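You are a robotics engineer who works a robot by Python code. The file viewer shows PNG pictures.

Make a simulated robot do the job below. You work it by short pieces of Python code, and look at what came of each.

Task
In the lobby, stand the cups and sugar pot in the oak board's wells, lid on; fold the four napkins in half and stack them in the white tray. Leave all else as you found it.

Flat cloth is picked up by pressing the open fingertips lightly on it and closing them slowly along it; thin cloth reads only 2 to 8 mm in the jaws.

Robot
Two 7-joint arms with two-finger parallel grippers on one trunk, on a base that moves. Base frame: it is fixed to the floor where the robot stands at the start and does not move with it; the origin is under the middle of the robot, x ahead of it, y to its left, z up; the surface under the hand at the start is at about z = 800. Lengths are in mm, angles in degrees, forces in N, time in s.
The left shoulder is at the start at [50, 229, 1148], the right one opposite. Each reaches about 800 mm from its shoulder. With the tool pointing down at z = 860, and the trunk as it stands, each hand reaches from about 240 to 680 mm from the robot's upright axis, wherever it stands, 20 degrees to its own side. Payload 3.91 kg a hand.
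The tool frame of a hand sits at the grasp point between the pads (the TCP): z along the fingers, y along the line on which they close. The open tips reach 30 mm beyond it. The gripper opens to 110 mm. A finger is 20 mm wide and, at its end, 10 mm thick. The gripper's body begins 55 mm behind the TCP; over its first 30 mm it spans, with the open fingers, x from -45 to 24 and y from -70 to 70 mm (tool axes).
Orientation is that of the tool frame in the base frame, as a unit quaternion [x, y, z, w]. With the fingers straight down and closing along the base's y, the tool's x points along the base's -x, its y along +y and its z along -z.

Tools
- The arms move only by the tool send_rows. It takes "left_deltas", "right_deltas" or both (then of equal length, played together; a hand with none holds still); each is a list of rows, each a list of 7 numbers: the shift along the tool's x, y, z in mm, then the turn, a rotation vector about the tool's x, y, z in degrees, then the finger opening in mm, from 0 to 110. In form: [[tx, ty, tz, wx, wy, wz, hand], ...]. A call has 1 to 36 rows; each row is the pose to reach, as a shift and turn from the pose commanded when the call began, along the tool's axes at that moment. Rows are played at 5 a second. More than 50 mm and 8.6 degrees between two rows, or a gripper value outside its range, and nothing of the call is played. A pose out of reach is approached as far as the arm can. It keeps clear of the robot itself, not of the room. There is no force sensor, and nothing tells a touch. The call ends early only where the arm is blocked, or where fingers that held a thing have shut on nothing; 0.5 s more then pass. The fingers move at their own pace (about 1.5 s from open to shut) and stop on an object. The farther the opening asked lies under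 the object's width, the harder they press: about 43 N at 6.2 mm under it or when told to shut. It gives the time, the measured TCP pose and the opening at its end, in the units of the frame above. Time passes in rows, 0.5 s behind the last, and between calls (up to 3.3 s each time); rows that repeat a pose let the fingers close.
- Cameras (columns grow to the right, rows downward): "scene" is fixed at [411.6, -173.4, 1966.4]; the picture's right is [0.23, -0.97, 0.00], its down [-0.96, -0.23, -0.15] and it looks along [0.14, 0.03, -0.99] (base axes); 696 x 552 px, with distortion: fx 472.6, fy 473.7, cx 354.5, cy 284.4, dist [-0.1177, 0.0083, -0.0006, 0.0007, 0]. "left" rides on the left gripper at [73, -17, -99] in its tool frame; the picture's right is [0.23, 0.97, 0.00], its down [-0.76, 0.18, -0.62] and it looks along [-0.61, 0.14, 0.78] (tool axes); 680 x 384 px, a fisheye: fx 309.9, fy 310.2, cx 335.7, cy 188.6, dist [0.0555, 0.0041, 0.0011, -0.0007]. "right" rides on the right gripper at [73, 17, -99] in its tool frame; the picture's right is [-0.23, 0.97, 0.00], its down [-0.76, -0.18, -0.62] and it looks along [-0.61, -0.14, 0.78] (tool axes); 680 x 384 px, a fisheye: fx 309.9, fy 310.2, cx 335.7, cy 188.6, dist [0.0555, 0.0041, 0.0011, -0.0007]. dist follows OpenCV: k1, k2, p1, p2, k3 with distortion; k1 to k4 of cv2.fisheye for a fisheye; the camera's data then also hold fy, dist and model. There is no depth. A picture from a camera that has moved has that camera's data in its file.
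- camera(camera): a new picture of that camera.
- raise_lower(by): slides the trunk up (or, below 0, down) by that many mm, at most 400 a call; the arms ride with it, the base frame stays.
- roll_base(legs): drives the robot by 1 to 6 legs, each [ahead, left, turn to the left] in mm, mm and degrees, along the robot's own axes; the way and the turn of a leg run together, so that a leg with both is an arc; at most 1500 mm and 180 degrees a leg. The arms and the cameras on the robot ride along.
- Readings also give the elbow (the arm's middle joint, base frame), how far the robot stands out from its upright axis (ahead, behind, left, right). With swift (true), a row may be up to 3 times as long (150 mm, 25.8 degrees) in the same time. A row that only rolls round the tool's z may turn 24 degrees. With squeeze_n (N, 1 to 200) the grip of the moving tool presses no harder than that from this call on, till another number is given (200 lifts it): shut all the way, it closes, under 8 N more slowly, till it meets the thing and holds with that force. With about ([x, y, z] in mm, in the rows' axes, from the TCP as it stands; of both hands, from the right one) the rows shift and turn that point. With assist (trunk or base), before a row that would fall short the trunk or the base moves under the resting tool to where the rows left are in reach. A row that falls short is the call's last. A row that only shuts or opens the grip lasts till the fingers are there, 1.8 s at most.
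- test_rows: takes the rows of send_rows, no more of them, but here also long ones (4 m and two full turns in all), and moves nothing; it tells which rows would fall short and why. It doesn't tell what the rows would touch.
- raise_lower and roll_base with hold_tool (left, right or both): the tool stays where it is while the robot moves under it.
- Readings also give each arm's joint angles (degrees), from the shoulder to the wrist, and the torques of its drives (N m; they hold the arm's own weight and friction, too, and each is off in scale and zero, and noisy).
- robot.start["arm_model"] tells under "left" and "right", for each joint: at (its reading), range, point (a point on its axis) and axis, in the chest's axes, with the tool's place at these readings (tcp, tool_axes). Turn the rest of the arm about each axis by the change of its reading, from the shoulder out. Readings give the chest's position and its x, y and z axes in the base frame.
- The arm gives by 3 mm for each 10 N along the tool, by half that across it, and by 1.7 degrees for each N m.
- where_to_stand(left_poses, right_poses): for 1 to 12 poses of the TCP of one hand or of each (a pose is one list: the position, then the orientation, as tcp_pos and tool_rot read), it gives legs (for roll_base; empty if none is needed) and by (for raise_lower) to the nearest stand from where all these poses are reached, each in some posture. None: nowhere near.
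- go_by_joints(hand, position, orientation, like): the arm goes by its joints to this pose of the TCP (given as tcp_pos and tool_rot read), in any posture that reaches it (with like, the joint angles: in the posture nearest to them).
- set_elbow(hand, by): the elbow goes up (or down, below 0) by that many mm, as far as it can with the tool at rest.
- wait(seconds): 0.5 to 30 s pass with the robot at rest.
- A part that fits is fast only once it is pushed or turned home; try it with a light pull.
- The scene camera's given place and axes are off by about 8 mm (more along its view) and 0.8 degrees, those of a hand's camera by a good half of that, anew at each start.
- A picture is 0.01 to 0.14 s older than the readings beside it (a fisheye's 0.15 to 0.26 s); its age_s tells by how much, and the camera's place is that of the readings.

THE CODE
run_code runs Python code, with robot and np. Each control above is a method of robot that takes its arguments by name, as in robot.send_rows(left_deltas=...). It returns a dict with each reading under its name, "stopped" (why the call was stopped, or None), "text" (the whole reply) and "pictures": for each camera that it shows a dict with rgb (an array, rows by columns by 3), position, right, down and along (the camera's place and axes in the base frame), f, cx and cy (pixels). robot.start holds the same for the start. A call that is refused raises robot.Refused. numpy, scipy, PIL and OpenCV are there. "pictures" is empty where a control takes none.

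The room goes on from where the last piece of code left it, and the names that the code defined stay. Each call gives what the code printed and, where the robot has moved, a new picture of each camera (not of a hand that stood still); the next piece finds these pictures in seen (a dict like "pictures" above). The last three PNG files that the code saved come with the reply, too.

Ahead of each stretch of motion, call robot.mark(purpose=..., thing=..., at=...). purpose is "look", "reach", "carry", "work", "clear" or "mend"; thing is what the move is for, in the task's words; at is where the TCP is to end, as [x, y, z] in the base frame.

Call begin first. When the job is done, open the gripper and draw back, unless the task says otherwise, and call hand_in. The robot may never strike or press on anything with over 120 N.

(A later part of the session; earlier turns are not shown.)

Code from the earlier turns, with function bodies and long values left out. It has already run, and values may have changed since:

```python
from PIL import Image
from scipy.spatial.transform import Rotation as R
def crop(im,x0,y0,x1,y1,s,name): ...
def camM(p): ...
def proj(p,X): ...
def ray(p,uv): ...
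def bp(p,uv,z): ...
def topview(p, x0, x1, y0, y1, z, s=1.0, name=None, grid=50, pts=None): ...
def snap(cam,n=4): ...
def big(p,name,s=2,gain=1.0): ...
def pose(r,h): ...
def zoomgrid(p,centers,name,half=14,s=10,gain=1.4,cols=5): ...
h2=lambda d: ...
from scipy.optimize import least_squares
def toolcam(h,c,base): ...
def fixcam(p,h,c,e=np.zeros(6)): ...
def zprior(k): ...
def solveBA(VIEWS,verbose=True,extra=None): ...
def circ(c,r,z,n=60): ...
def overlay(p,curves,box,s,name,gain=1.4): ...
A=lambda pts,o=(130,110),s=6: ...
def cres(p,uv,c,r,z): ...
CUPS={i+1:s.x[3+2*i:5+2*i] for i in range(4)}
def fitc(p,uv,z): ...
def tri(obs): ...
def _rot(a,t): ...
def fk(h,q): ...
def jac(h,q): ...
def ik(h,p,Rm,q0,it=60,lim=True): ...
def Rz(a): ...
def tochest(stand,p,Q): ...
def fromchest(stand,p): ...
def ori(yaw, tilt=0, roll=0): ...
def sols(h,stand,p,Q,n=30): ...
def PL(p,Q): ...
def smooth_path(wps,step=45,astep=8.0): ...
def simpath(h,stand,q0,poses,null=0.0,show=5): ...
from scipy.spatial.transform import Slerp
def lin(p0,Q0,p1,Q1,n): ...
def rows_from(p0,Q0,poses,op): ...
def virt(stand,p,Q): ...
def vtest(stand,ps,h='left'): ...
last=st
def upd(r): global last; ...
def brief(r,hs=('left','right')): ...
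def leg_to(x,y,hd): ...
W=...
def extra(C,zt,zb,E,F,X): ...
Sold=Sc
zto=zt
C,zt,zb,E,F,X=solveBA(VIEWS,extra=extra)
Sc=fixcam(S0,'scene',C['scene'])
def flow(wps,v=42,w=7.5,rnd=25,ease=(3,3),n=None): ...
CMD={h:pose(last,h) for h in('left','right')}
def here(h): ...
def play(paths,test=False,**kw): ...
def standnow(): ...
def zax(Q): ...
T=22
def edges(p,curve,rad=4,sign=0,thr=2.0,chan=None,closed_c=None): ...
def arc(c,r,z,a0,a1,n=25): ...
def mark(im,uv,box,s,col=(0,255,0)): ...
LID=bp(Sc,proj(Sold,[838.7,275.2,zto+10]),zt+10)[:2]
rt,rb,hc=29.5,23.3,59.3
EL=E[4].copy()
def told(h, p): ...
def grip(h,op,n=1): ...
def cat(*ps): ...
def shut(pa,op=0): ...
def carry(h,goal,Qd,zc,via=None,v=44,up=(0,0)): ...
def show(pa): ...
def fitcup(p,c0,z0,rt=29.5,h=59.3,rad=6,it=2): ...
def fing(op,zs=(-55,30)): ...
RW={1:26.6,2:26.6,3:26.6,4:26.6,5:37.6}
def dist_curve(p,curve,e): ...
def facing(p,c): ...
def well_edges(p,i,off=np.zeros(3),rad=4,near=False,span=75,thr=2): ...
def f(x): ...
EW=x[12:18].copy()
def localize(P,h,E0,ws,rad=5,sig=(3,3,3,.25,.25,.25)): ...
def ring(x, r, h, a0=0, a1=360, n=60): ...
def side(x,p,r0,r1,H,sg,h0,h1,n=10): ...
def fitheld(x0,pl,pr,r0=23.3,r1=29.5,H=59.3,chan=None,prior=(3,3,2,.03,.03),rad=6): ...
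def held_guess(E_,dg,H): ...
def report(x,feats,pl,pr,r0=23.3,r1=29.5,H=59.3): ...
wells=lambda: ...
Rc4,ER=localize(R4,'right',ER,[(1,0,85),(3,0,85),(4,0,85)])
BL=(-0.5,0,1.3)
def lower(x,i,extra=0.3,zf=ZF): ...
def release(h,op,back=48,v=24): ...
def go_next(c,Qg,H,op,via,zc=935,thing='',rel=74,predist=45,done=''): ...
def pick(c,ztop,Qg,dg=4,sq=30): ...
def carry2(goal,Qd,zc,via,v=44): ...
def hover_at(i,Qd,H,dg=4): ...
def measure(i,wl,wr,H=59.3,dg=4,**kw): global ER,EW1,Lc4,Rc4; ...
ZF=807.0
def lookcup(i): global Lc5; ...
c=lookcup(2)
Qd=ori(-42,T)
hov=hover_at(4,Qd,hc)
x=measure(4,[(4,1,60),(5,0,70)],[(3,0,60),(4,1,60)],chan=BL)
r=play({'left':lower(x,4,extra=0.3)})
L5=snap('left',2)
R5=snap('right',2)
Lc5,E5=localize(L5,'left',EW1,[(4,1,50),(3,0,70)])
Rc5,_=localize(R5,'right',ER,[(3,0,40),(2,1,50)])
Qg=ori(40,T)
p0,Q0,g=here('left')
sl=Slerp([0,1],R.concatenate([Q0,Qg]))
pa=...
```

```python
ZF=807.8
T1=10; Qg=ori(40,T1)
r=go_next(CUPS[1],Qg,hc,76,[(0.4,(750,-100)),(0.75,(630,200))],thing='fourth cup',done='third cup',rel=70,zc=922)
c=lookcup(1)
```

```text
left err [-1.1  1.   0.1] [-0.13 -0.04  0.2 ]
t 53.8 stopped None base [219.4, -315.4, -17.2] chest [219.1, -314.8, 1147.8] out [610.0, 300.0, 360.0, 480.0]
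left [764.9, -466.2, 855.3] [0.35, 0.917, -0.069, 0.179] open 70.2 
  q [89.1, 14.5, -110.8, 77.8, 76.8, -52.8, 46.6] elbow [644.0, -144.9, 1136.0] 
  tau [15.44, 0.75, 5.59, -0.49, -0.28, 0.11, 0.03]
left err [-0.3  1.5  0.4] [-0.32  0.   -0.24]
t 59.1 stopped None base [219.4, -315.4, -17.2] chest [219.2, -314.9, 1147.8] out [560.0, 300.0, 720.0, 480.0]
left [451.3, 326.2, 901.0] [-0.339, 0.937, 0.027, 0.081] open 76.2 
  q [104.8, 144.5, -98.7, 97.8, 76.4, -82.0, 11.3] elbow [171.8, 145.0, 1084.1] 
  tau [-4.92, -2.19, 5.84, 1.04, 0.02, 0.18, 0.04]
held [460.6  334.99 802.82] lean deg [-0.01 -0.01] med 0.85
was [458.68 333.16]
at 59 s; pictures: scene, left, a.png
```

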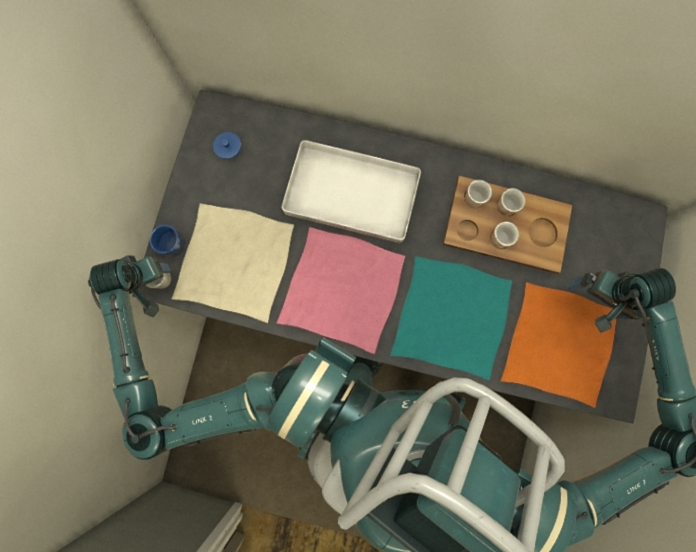

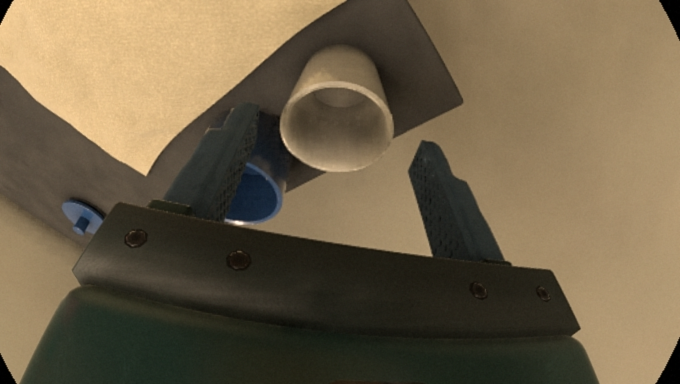

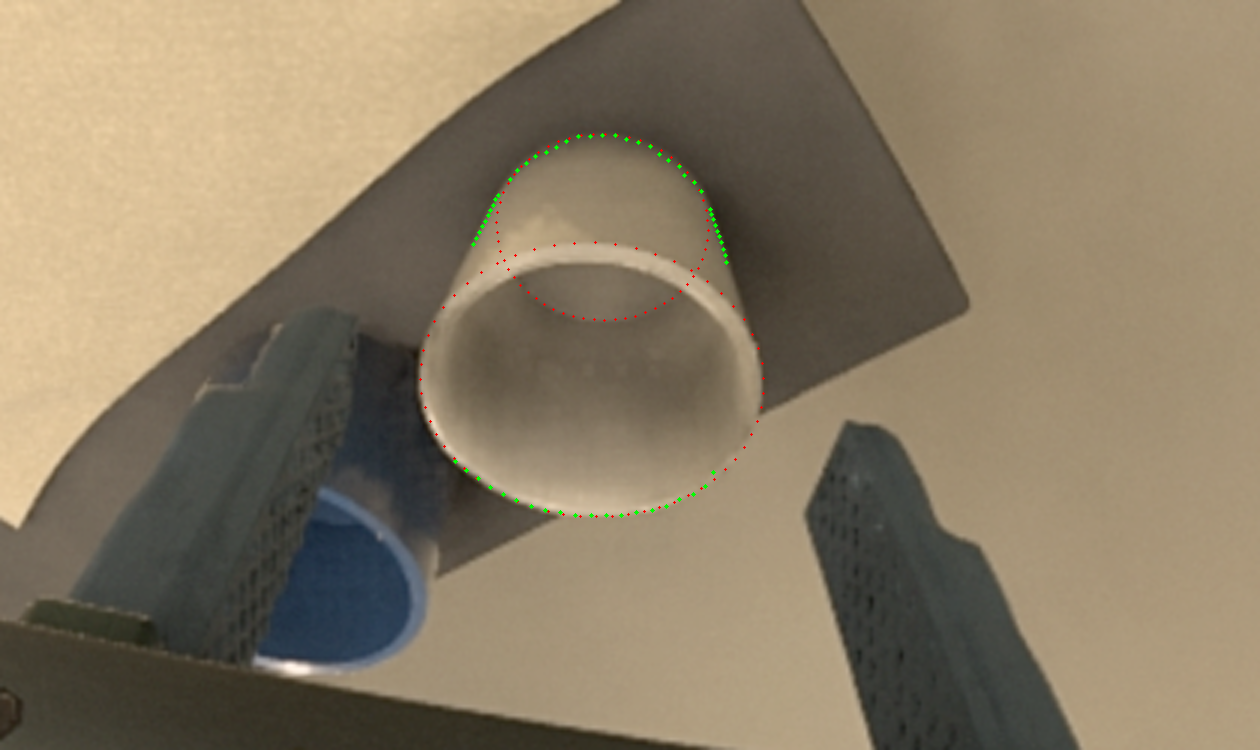

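```python
r=pick(c[:2],c[2]+hc-1.2,Qg)
assert 54<r['left_opening']<58
Qd=ori(-45,T1); hov=hover_at(3,Qd,hc)+[1.5,-1,0]
robot.mark(purpose='carry',thing='fourth cup',at=[float(v) for v in hov-[0,0,25]])
r=play({'left':carry2(hov,Qd,930,[(0.25,(620,190)),(0.6,(740,-100))])})
x=measure(3,[(3,1,60),(4,1,40),(1,1,40)],[(4,1,50),(3,1,60)],chan=BL)
```

```text
left err [ 0.3  1.4 -0.3] [-0.32  0.   -0.24]
t 61.1 stopped None base [219.4, -315.4, -17.2] chest [219.2, -314.9, 1147.8] out [560.0, 300.0, 730.0, 480.0]
left [460.2, 332.9, 853.5] [-0.339, 0.937, 0.027, 0.081] open 55.8 
  q [108.1, 142.6, -106.7, 93.1, 73.8, -75.8, 10.6] elbow [185.0, 149.0, 1070.1] 
  tau [-4.56, -3.45, 6.08, 1.69, -0.03, 0.1, 0.0]
left err [-0.7  0.4 -0.4] [-0.03 -0.17  0.02]
t 66.7 stopped None base [219.4, -315.4, -17.2] chest [219.2, -314.9, 1147.4] out [580.0, 300.0, 420.0, 480.0]
left [764.1, -380.7, 880.9] [0.381, 0.92, -0.033, 0.082] open 55.8 
  q [91.8, 25.9, -107.3, 84.0, 87.9, -65.1, 31.7] elbow [645.2, -83.9, 1151.1] 
  tau [14.83, 0.85, 5.73, -0.56, -0.1, 0.08, -0.03]
left E [ 3.81 -0.9   4.29 -0.07 -0.56 -0.13] n 63 med 0.35
right E [-0.94 -4.   -1.49 -0.69  0.19 -0.34] n 66 med 0.21
held [ 767.12 -380.44  832.55] lean deg [-1.07  1.24] med 0.5
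offset [-0.16 -0.15]
at 67 s; pictures: scene, left, a.png, b.png
```

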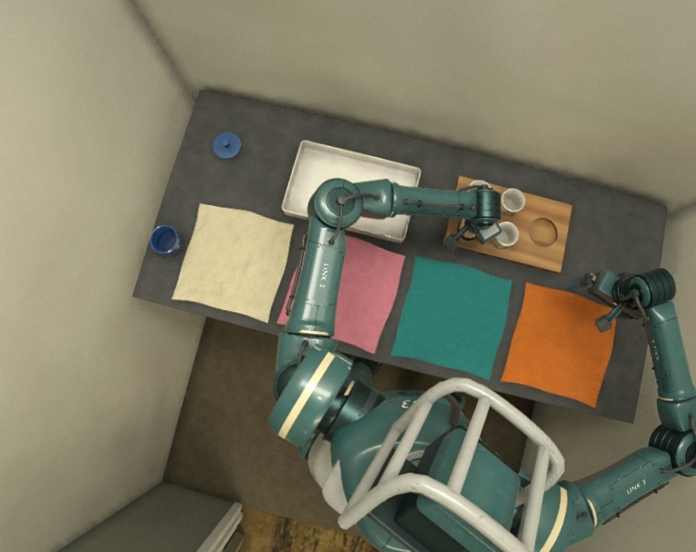

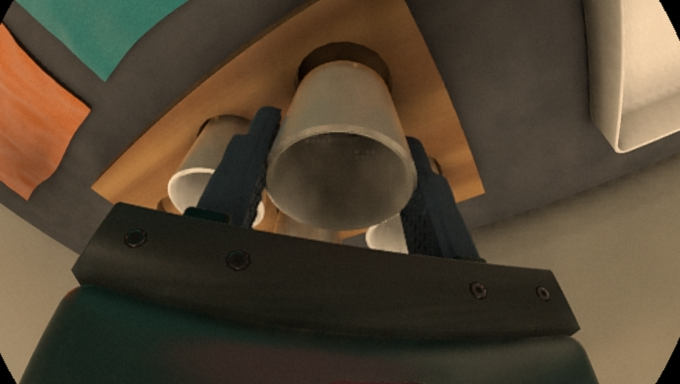

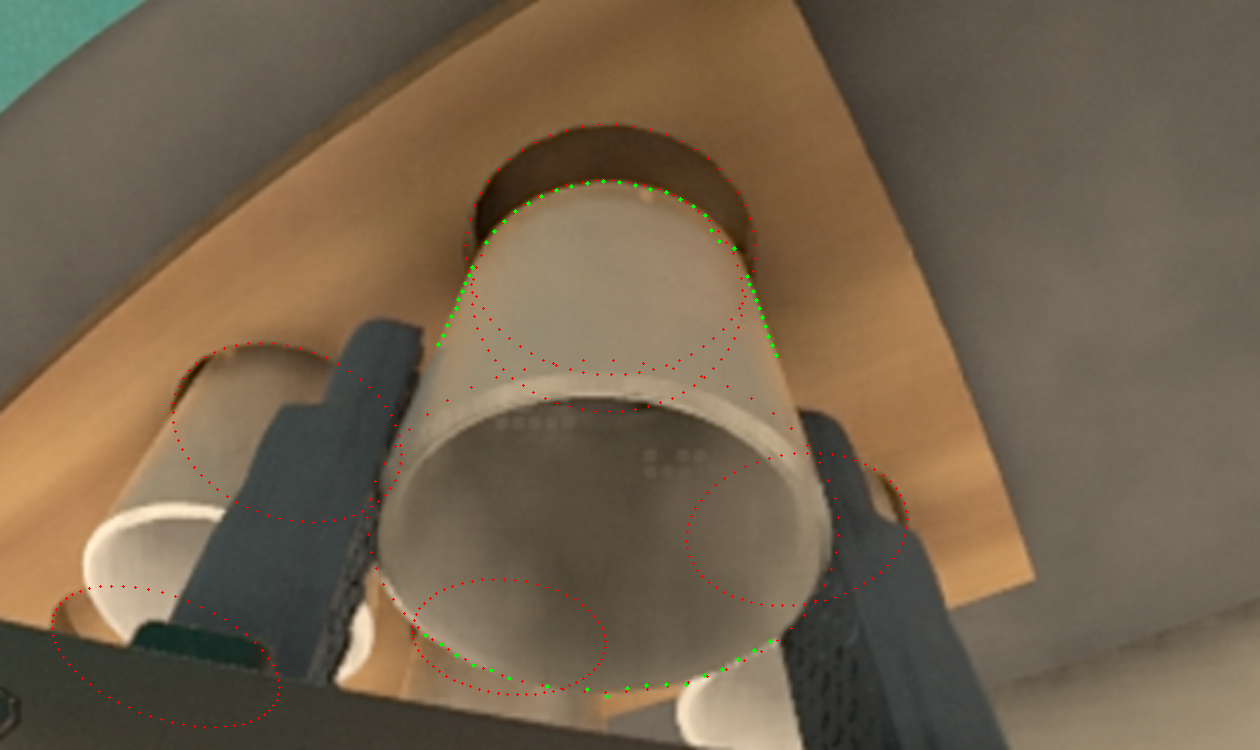

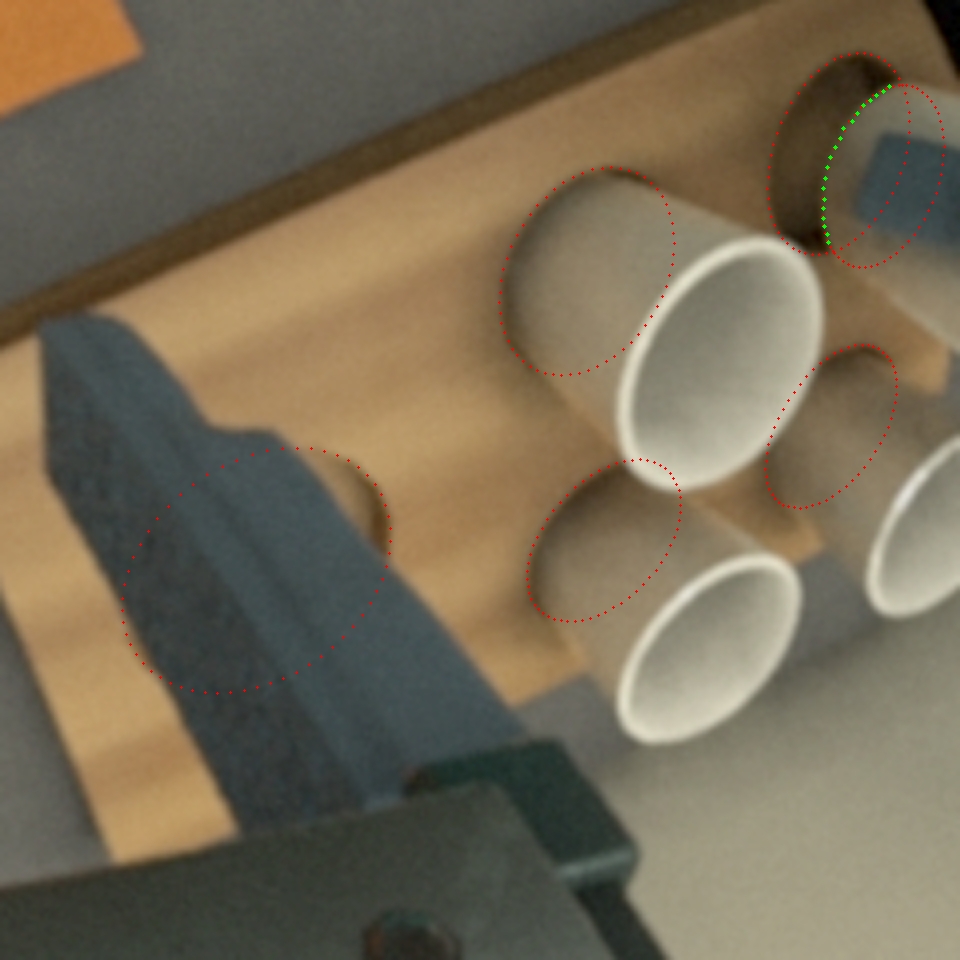

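```python
r=play({'left':lower(x,3,extra=0.3)})
L5=snap('left',2); R5=snap('right',2)
Lc5,E5=localize(L5,'left',EW1,[(3,1,50),(4,1,40)])
Rc5,_=localize(R5,'right',ER,[(4,1,50),(2,1,50)])
report(np.r_[W[3],ZF,0,0],[],Lc5,Rc5)
T2=28; Qg=ori(45,T2); p0,Q0,g=here('left'); sl=Slerp([0,1],R.concatenate([Q0,Qg]))
w=[(p0,Q0),(p0-65*zax(Q0),Q0),([750,-100,925],sl(.4)),([660,190,925],sl(.75)),([525,310,925],Qg),([551,336,851],Qg),([551,336,935],Qg),([680,190,935],ori(25,T2)),([790,-150,935],ori(-10,T2)),([811,-570,935],ori(-50,T2)),([811,-570,853],ori(-50,T2))]
print(robot.test_rows(left_deltas=rows_from(*CMD['left'],w,80))['text'])
```

```text
left err [-0.6  0.5  3. ] [-0.03 -0.17  0.02]
t 68.0 stopped None base [219.4, -315.4, -17.2] chest [218.7, -314.8, 1148.2] out [580.0, 300.0, 410.0, 480.0]
left [764.3, -380.5, 856.7] [0.381, 0.92, -0.033, 0.082] open 55.8 
  q [89.8, 24.9, -109.1, 82.3, 86.8, -62.2, 31.6] elbow [645.1, -89.1, 1140.9] 
  tau [12.39, -0.17, 5.38, -0.48, 0.04, 0.05, -0.08]
left E [ 4.33 -1.07  2.51 -0.14 -0.59 -0.13] n 44 med 0.52
right E [ 0.24 -3.49 -2.66 -0.71  0.23 -0.28] n 66 med 0.2
every row is in reach
at 68 s; pictures: scene, left, a.png, b.png
```

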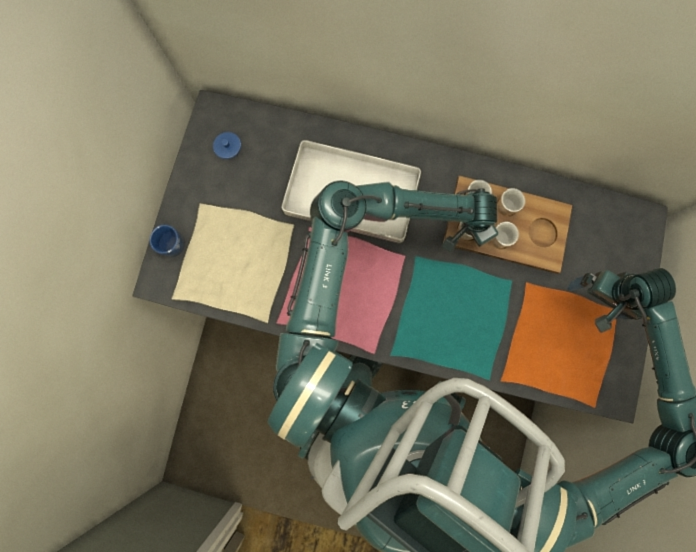

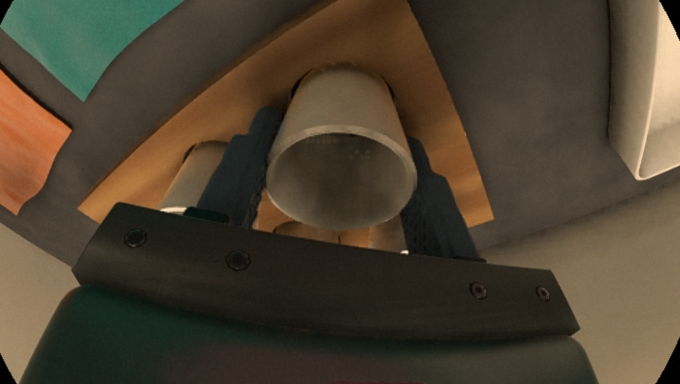

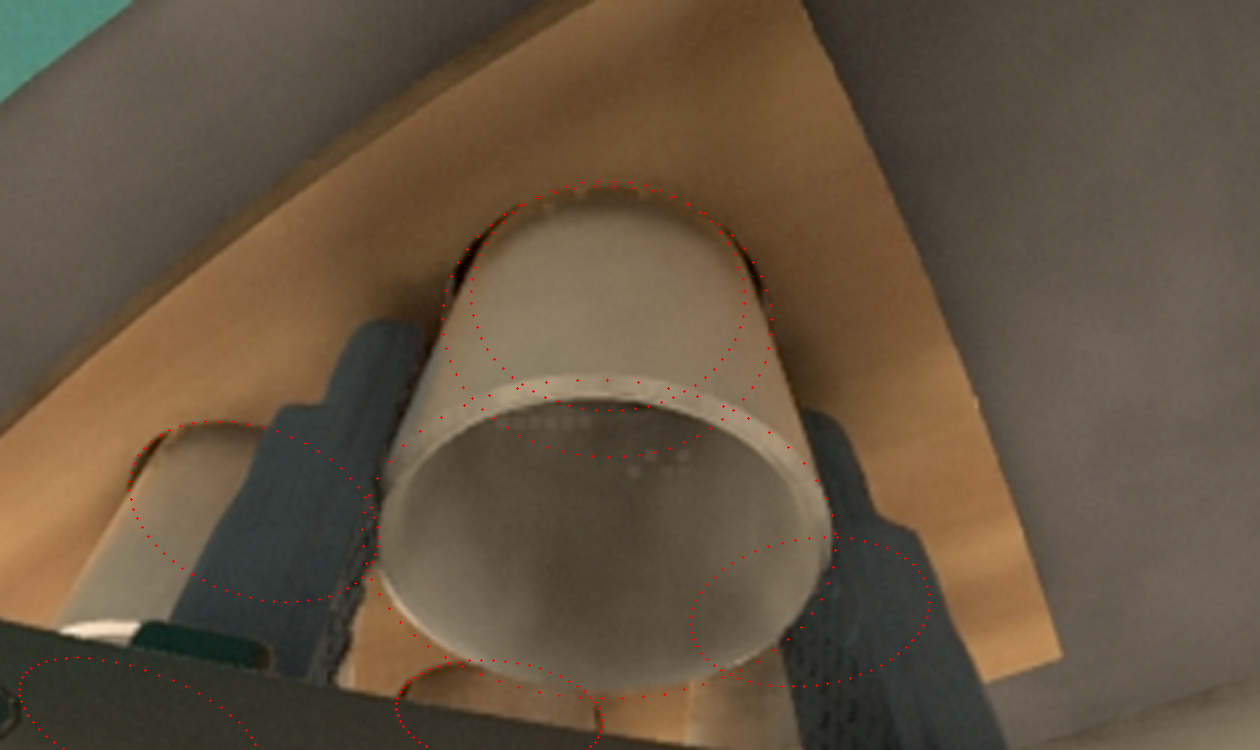

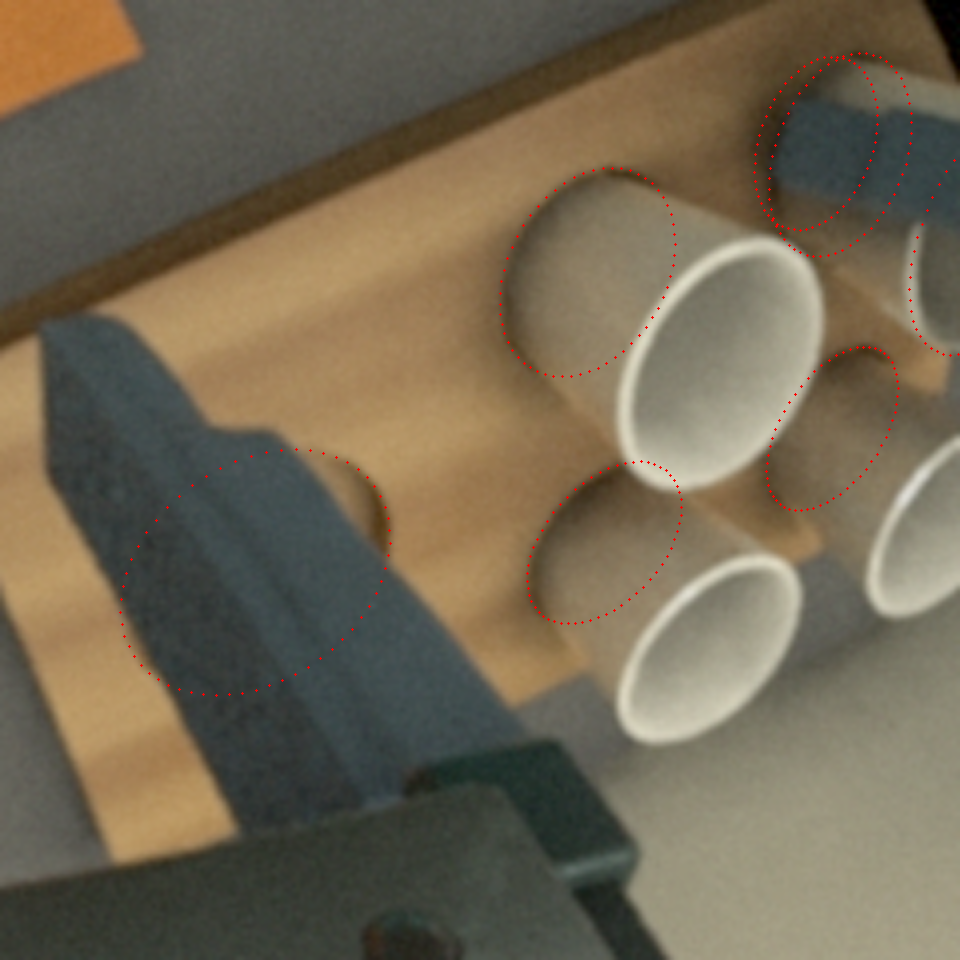

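```python
HP=56.0; POT=bp(Sc,proj(Sold,[551,335,zto+60]),zt+HP)[:2]; print(POT)
r=go_next(POT,Qg,HP,90,[(0.4,(750,-100)),(0.75,(660,190))],thing='sugar pot',done='fourth cup',rel=70,zc=922,predist=50)
L6=snap('left',3); Lc6=fixcam(L6,'left',C['left'],EL)
overlay(Lc6,[circ(POT,35.5,zt+HP),circ(POT,32,zt)],(200,0,480,220),5,'a.png',gain=1.8);
```

```text
[551.17 334.79]
left err [-0.7  1.3  0.5] [-0.09 -0.02  0.  ]
t 68.7 stopped None base [219.4, -315.4, -17.2] chest [219.0, -315.0, 1148.1] out [580.0, 300.0, 410.0, 480.0]
left [764.2, -379.7, 854.2] [0.381, 0.92, -0.034, 0.081] open 69.9 
  q [89.6, 25.0, -109.2, 82.4, 86.6, -62.0, 31.6] elbow [644.8, -88.1, 1140.0] 
  tau [14.05, 0.33, 5.5, -0.8, -0.14, 0.15, 0.03]
left err [-0.6  1.4 -0.2] [-0.22  0.11 -0.08]
t 73.5 stopped None base [219.4, -315.4, -17.2] chest [219.2, -314.8, 1149.1] out [560.0, 300.0, 740.0, 480.0]
left [532.9, 316.2, 897.0] [-0.371, 0.897, 0.091, 0.222] open 90.3 
  q [106.7, 141.6, -106.0, 106.3, 61.6, -64.5, 32.5] elbow [187.0, 152.1, 1077.9] 
  tau [-3.24, -3.45, 6.03, 1.84, -0.3, 0.38, 0.1]
at 74 s; pictures: scene, left, a.png
```

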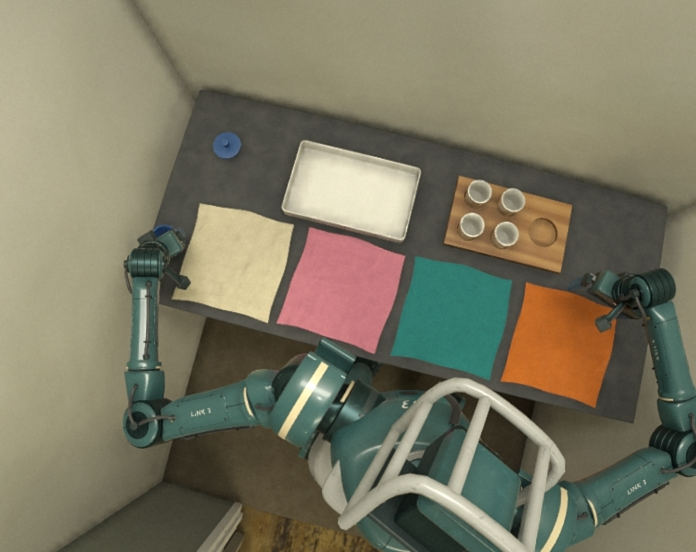

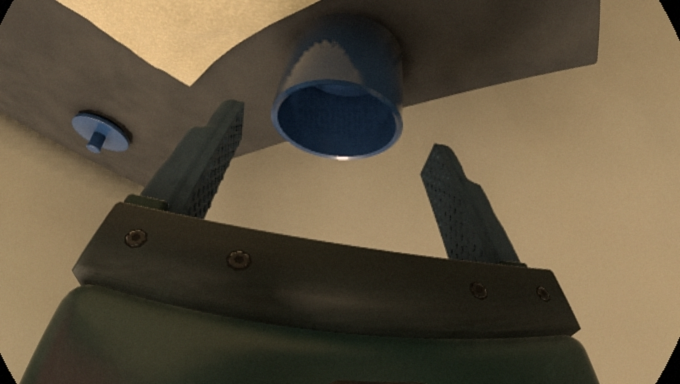

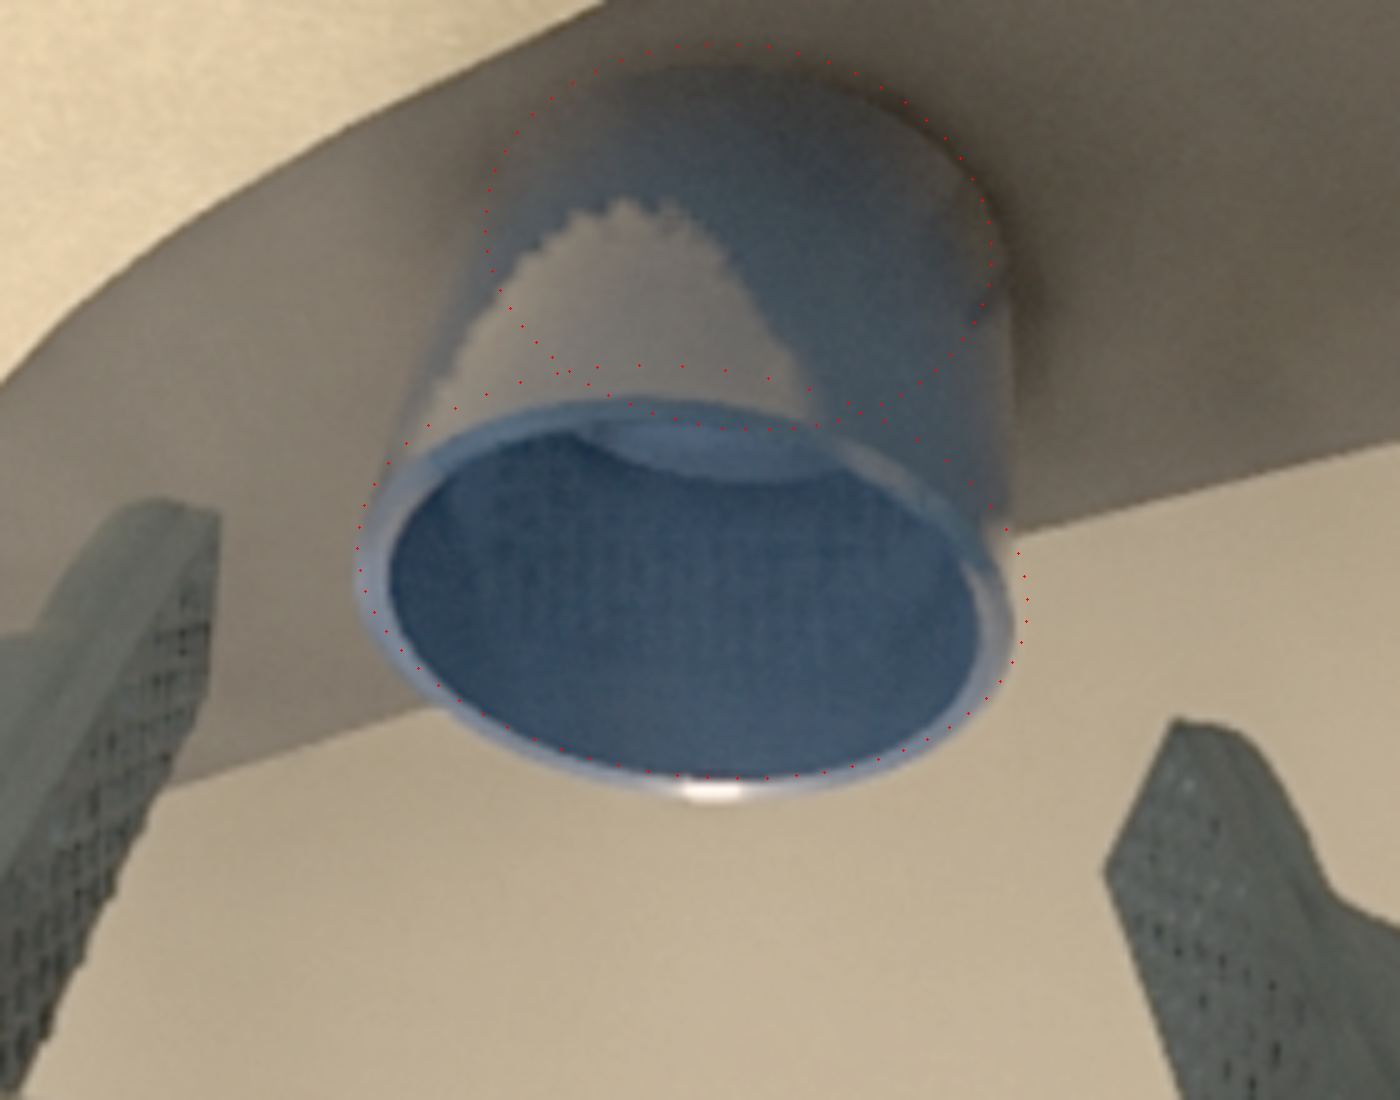

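```python
o=(200,0)
pr_=A([(354,580),(400,462),(520,411),(640,396),(800,425),(950,510),(1016,630),(940,750),(770,798),(600,782),(440,712)],o,5)
pi_=A([(388,580),(520,438),(650,421),(830,460),(982,630),(900,755),(740,778),(560,752)],o,5)
pb_=A([(640,72),(730,63),(830,78),(920,125),(985,205),(1008,270)],o,5)
def f(x):
    c=x[:2]; z0=x[2]
    return np.r_[dist_curve(Lc6,circ(c,x[3],z0+x[6]),pr_),dist_curve(Lc6,circ(c,x[4],z0+x[6]),pi_),dist_curve(Lc6,circ(c,x[5],z0),pb_),(z0-801.5)/.7,(x[3]-35.6)/.4,(c-POT-[1.5,1.5])/2]
s=least_squares(f,[*POT,801,35.5,32,32,57]); print(s.x,s.fun.round(1)); xp=s.x
overlay(Lc6,[circ(xp[:2],xp[3],xp[2]+xp[6]),circ(xp[:2],xp[4],xp[2]+xp[6]),circ(xp[:2],xp[5],xp[2]),circ(LID,36.5,zt+10)],(60,0,480,220),3,'a.png',gain=1.8)
overlay(Lc6,[],(60,95,145,165),12,'b.png',gain=1.8);
```

```text
[553.93 337.61 801.85  35.81  32.38  35.11  54.4 ] [ 0.   1.6  0.   0.1 -0.8 -1.1  0.   0.4  0.3  0.1  0.3 -0.6  0.5  0.4  0.1 -0.2  1.4 -1.1 -0.6 -1.1 -0.6  0.4  0.6 -0.   0.7  0.5  0.5  0.6  0.7]
at 74 s; pictures: a.png, b.png
```

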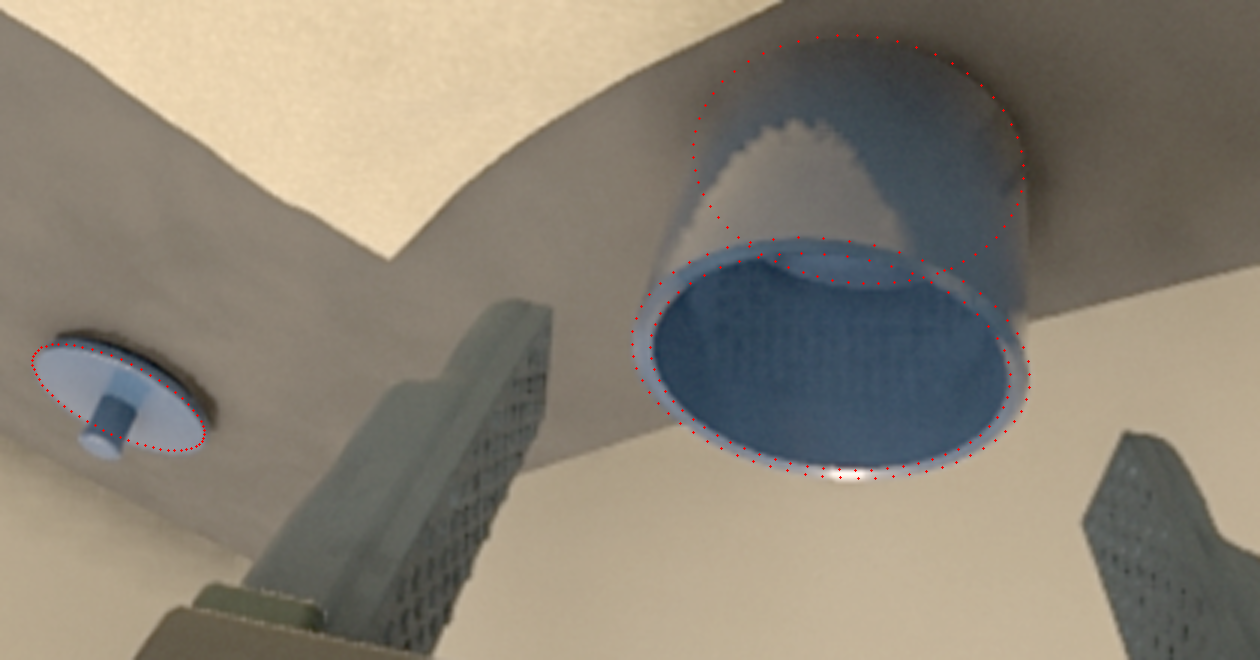

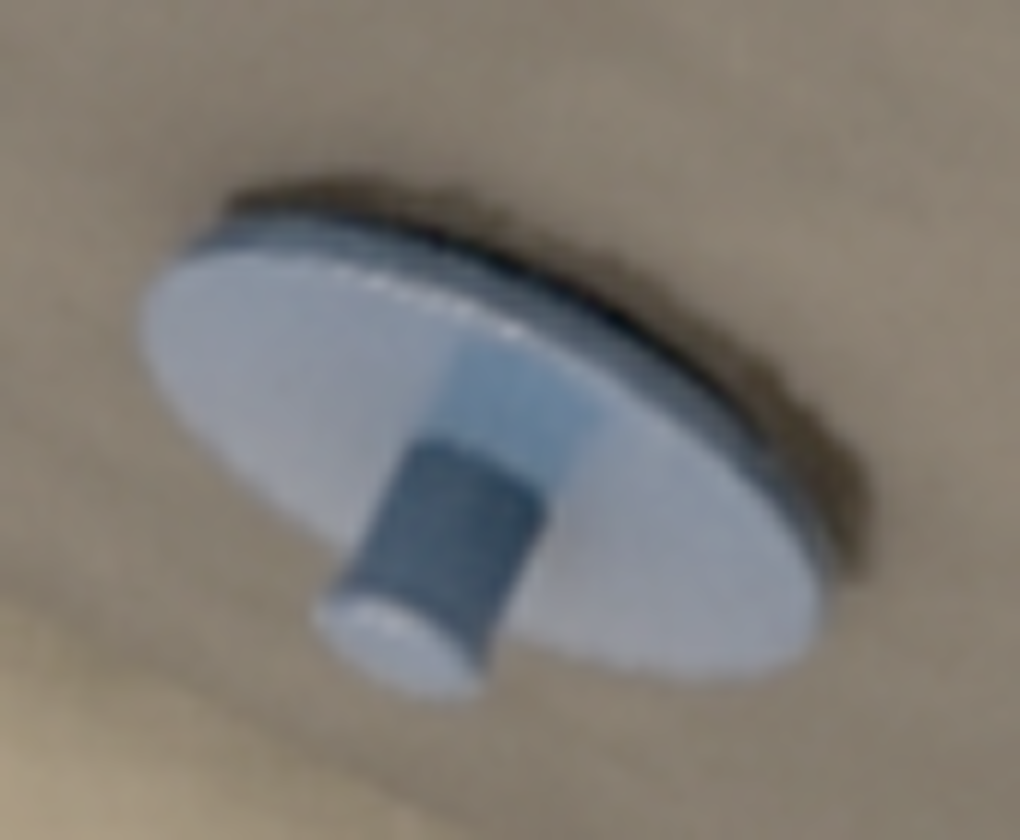

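```python
HP=54.4; RP=35.3
r=pick(xp[:2],xp[2]+HP-12,Qg,dg=-9,sq=35)
assert 64<r['left_opening']<73
L7=snap('left',2)
Qd=ori(-50,T2); hov=np.r_[W[5],zb+12+HP-12]-9*zax(Qd)-np.array([4.6,-2.2,3.6])-[-0.7,0.5,0.3]
robot.mark(purpose='carry',thing='sugar pot',at=[float(v) for v in hov-[0,0,23]])
pa=carry2(hov,Qd,940,[(0.2,(680,190)),(0.55,(790,-150))]); print(len(pa[0]))
r=play({'left':pa})
L4=snap('left',3); R4=snap('right',3)
Lc4,EW1=localize(L4,'left',EW,[(5,1,60)]); Rc4=fixcam(R4,'right',C['right'],np.array([-1.1,-5.7,-1.5,-.38,.22,-.3]))
t,Q=pose(last,'left'); x0=np.r_[t+EW1[:3]+9*zax(Q)-[0,0,HP-12],0,0]; print(x0)
report(x0,[],Lc4,Rc4,RP,RP,HP)
```

```text
left err [-0.   1.5  0.4] [-0.25  0.09  0.02]
t 75.8 stopped None base [219.4, -315.4, -17.2] chest [219.4, -314.8, 1148.4] out [560.0, 300.0, 760.0, 480.0]
left [550.0, 332.2, 849.9] [-0.372, 0.897, 0.091, 0.222] open 70.5 
  q [111.1, 137.8, -114.5, 98.1, 58.8, -58.3, 32.0] elbow [210.9, 160.0, 1062.0] 
  tau [-2.79, -4.1, 6.2, 1.93, -0.23, 0.45, 0.02]
30
left err [-1.3  0.6  0.2] [-0.13 -0.01  0.13]
t 82.2 stopped None base [219.4, -315.4, -17.2] chest [219.5, -314.8, 1148.2] out [680.0, 300.0, 300.0, 480.0]
left [803.5, -564.0, 875.6] [0.409, 0.88, -0.103, 0.22] open 70.5 
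  q [84.8, -2.2, -104.6, 48.7, 84.6, -49.4, 23.6] elbow [619.1, -231.8, 1115.0] 
  tau [15.92, 0.26, 4.46, -0.43, -0.25, 0.48, 0.01]
left E [ 5.18 -2.77  6.87 -0.   -0.51  0.03] n 36 med 0.32
[ 811.4  -570.02  832.13    0.      0.  ]
at 82 s; pictures: scene, left, a.png, b.png
```

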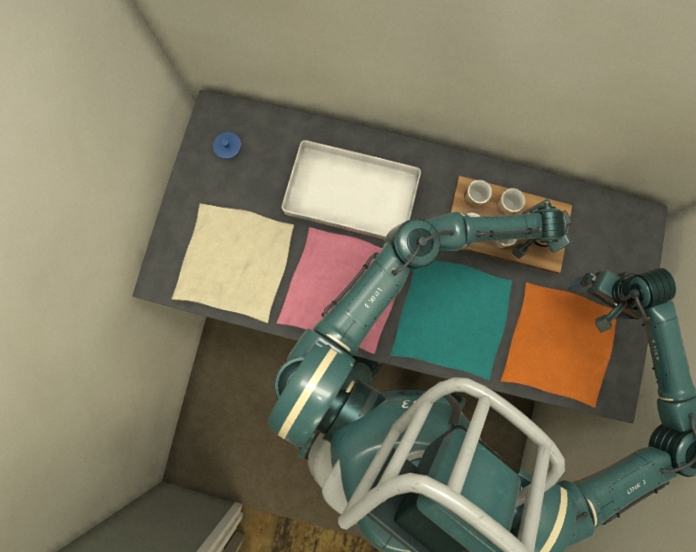

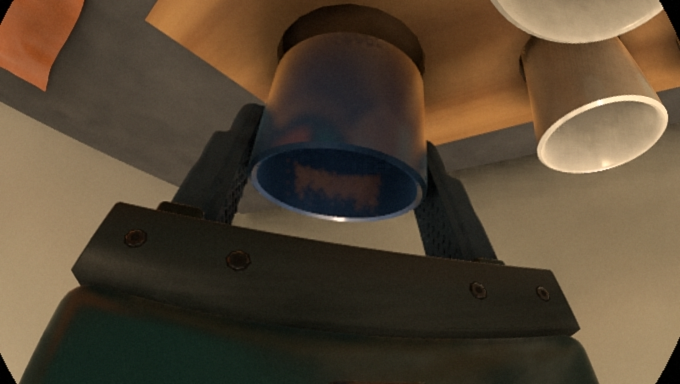

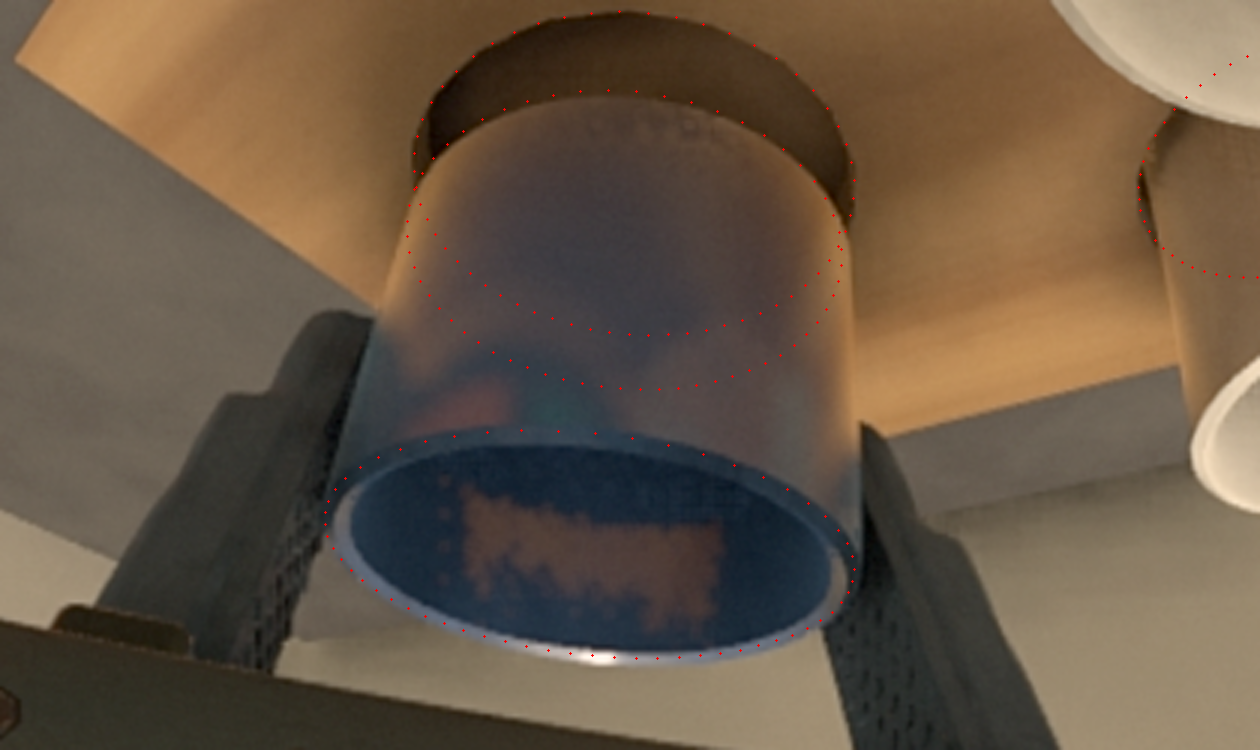

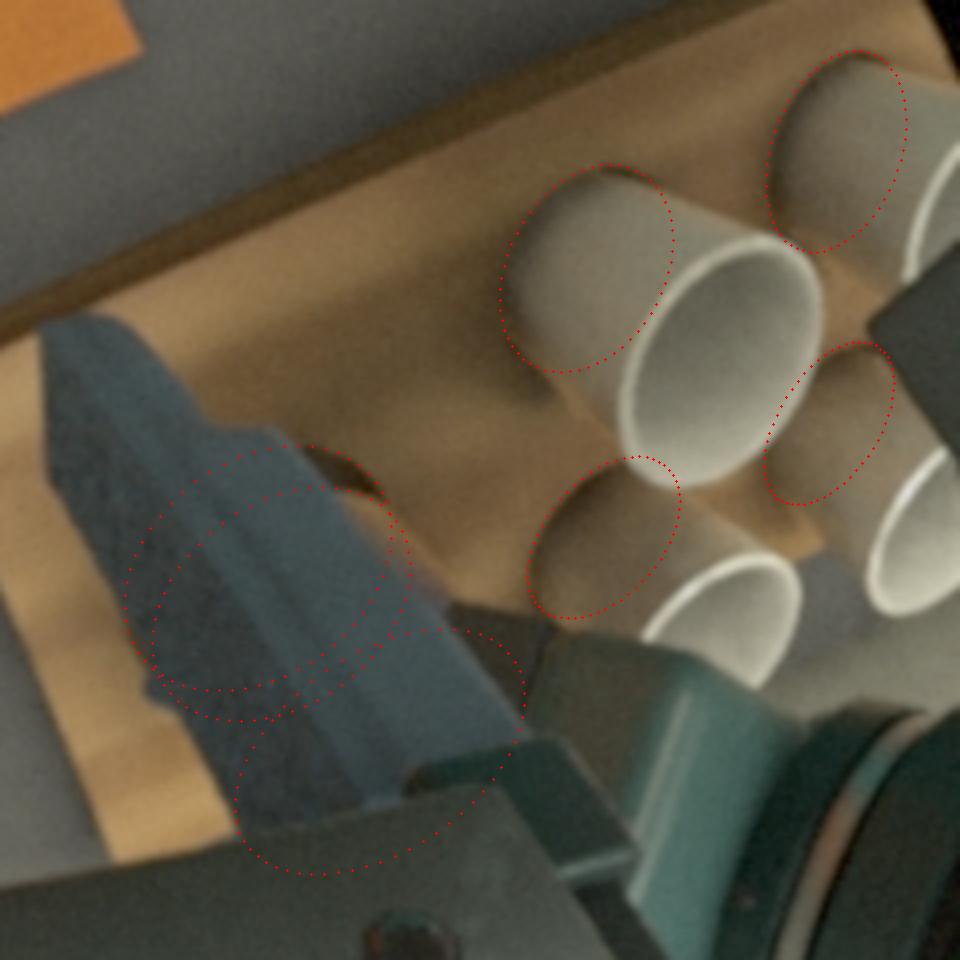

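```python
bNR=np.r_[X['bNR'][:2],zb]; bNL=np.r_[X['bNL'][:2],zb]; bFL=np.r_[X['bFL'][:2],zb]; bFR=bNR+bFL-bNL; print(bFR)
def seg(a,b,t0,t1,n=15): return a+np.linspace(t0,t1,n)[:,None]*(b-a)
def localize2(P,E0,segs,ws,pts=(),rad=7):
    Ecur=np.array(E0,float); h='left'
    for it in range(2):
        p=fixcam(P,h,C[h],Ecur); rd=rad if it==0 else 2.5
        F_=[(circ(W[i],RW[i],zb),well_edges(p,i,rad=rd,near=n,span=sp)) for i,n,sp in ws]
        F_+=[(seg(a,b,t0-.1,t1+.1),edges(p,seg(a,b,t0,t1),rd,0,chan=(1,0,-1),thr=1.0)) for a,b,t0,t1 in segs]
        F_=[a for a in F_ if len(a[1])]
        def f(x):
            q=fixcam(P,h,C[h],x); return np.concatenate([dist_curve(q,c,e)/.5 for c,e in F_]+[(proj(q,a)-b)/.5 for a,b in pts]+[(x-E0)/[3,3,3,.25,.25,.25]])
        s=least_squares(f,Ecur,loss='cauchy'); Ecur=s.x
    print('E',Ecur,[len(a[1]) for a in F_],'med',np.median(abs(s.fun)).round(2),s.fun[-6-2*len(pts):-6])
    p=fixcam(P,h,C[h],Ecur); box=(0,0,680,230); im=overlay(p,[a[0] for a in F_]+[X['oFR'][None]],box,2,None); [mark(im,a[1],box,2) for a in F_]; Image.fromarray(im).save('c.png')
    return p,Ecur
Lc4,EW1=localize2(L4,np.array([4.9,-2.3,4.5,-.05,-.5,0]),[(bNR,bFR,0.03,0.42),(bFR,bFL,0.2,0.38)],[(5,1,60)],[(bNR,A((15,62),(140,0),3))])
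t,Q=pose(last,'left'); x0=np.r_[t+EW1[:3]+9*zax(Q)-[0,0,HP-12],0,0]; print(x0)
x,feats=fitheld(x0,Lc4,None,r0=35.3,r1=35.3,H=HP,prior=(2,2,1.5,.01,.01),rad=4); print(x[:2]-W[5]); report(x,feats,Lc4,None,RP,RP,HP)
```

```text
[ 903.19 -631.21  816.91]
E [ 4.78 -2.66  7.54  0.16 -0.6  -0.03] [29, 15, 15] med 0.26 [-3.21 -2.34]
[ 811.   -569.91  832.8     0.      0.  ]
held [ 811.6  -569.68  832.24] lean deg [ 0.95 -1.93] med 0.66
[ 0.2  -0.14]
at 82 s; pictures: c.png, a.png
```

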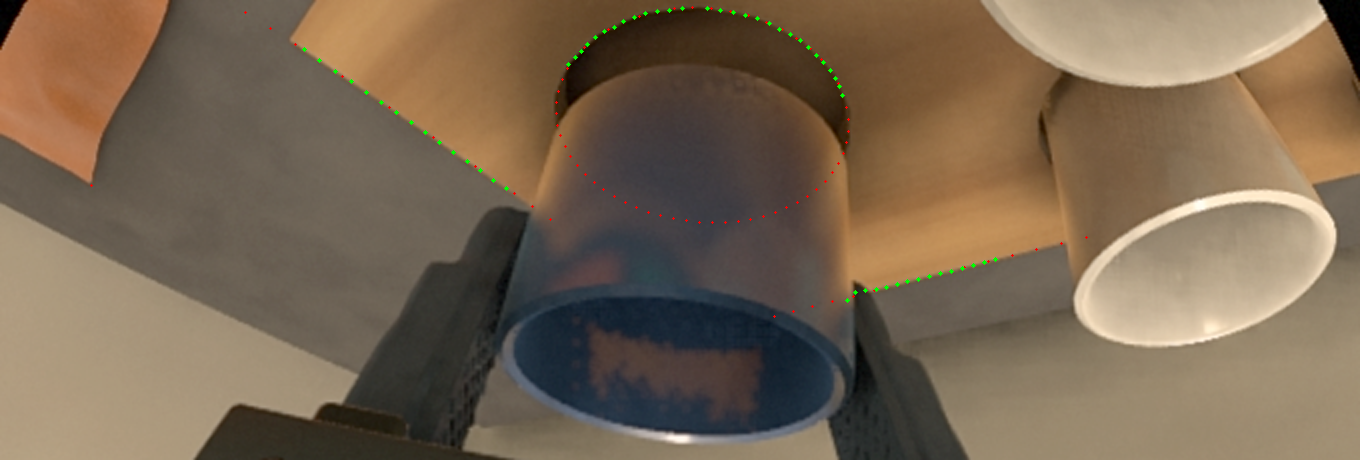

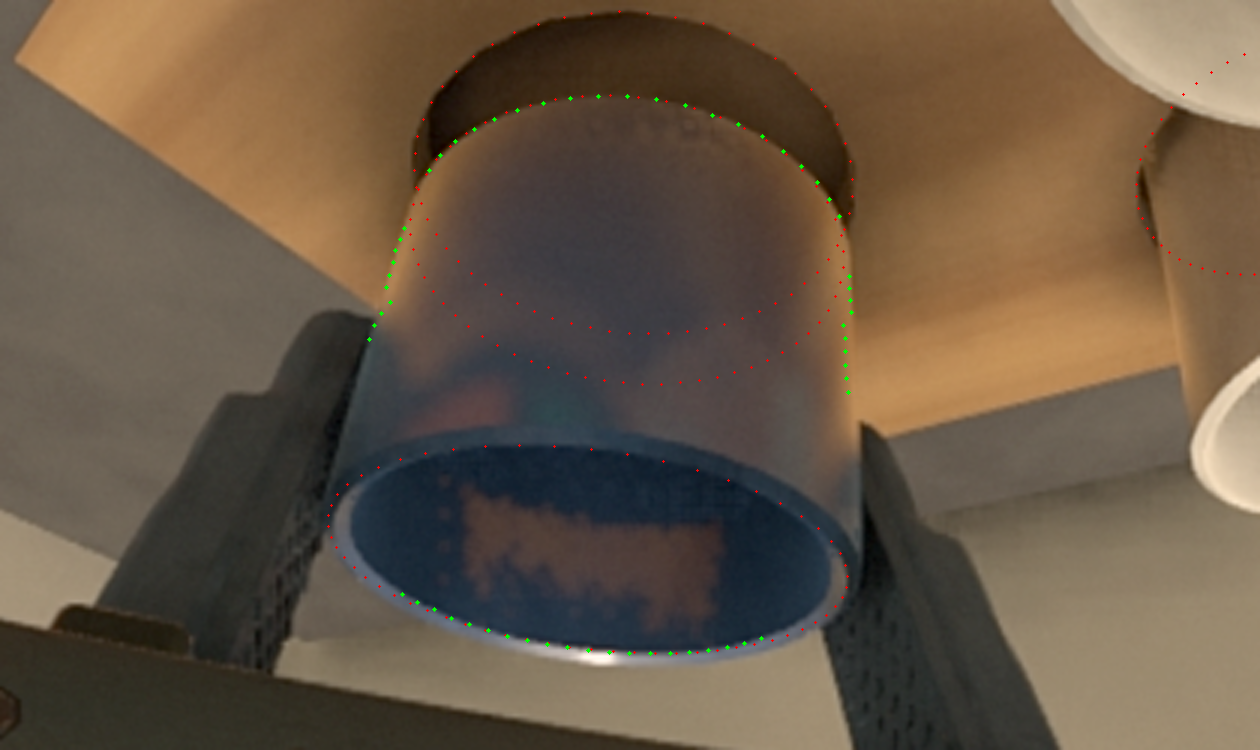

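```python
p0,Q0,g=here('left')
r=play({'left':([(p0-[0,0,6],Q0),(p0-[0,0,11],Q0)],[0,0])})
L4=snap('left',3); R4=snap('right',2); Rc4=fixcam(R4,'right',C['right'],np.array([-1.1,-5.7,-1.5,-.38,.22,-.3]))
Lc4,EW1=localize2(L4,EW1,[(bNR,bFR,0.03,0.42),(bFR,bFL,0.2,0.38)],[(5,1,50)],rad=4)
t,Q=pose(last,'left'); x0=np.r_[t+EW1[:3]+9*zax(Q)-[0,0,HP-12],0,0]; print(x0,x0[:2]-W[5])
report(x0,[],Lc4,Rc4,RP,RP,HP)
```

```text
left err [-1.2  0.6 -0.3] [-0.05  0.23  0.25]
t 82.8 stopped None base [219.4, -315.4, -17.2] chest [219.5, -314.9, 1148.2] out [680.0, 300.0, 300.0, 480.0]
left [803.6, -564.0, 864.1] [0.408, 0.881, -0.103, 0.218] open 70.5 
  q [83.5, -2.7, -104.7, 47.5, 84.1, -48.7, 23.2] elbow [617.0, -235.2, 1108.1] 
  tau [16.91, -1.04, 4.52, -0.3, -0.29, 0.58, 0.12]
E [ 4.82 -1.9   6.29  0.18 -0.63  0.01] [30, 14, 13] med 0.19 []
[ 811.12 -569.13  820.04    0.      0.  ] [-0.28  0.41]
at 83 s; pictures: scene, left, c.png, a.png, b.png
```

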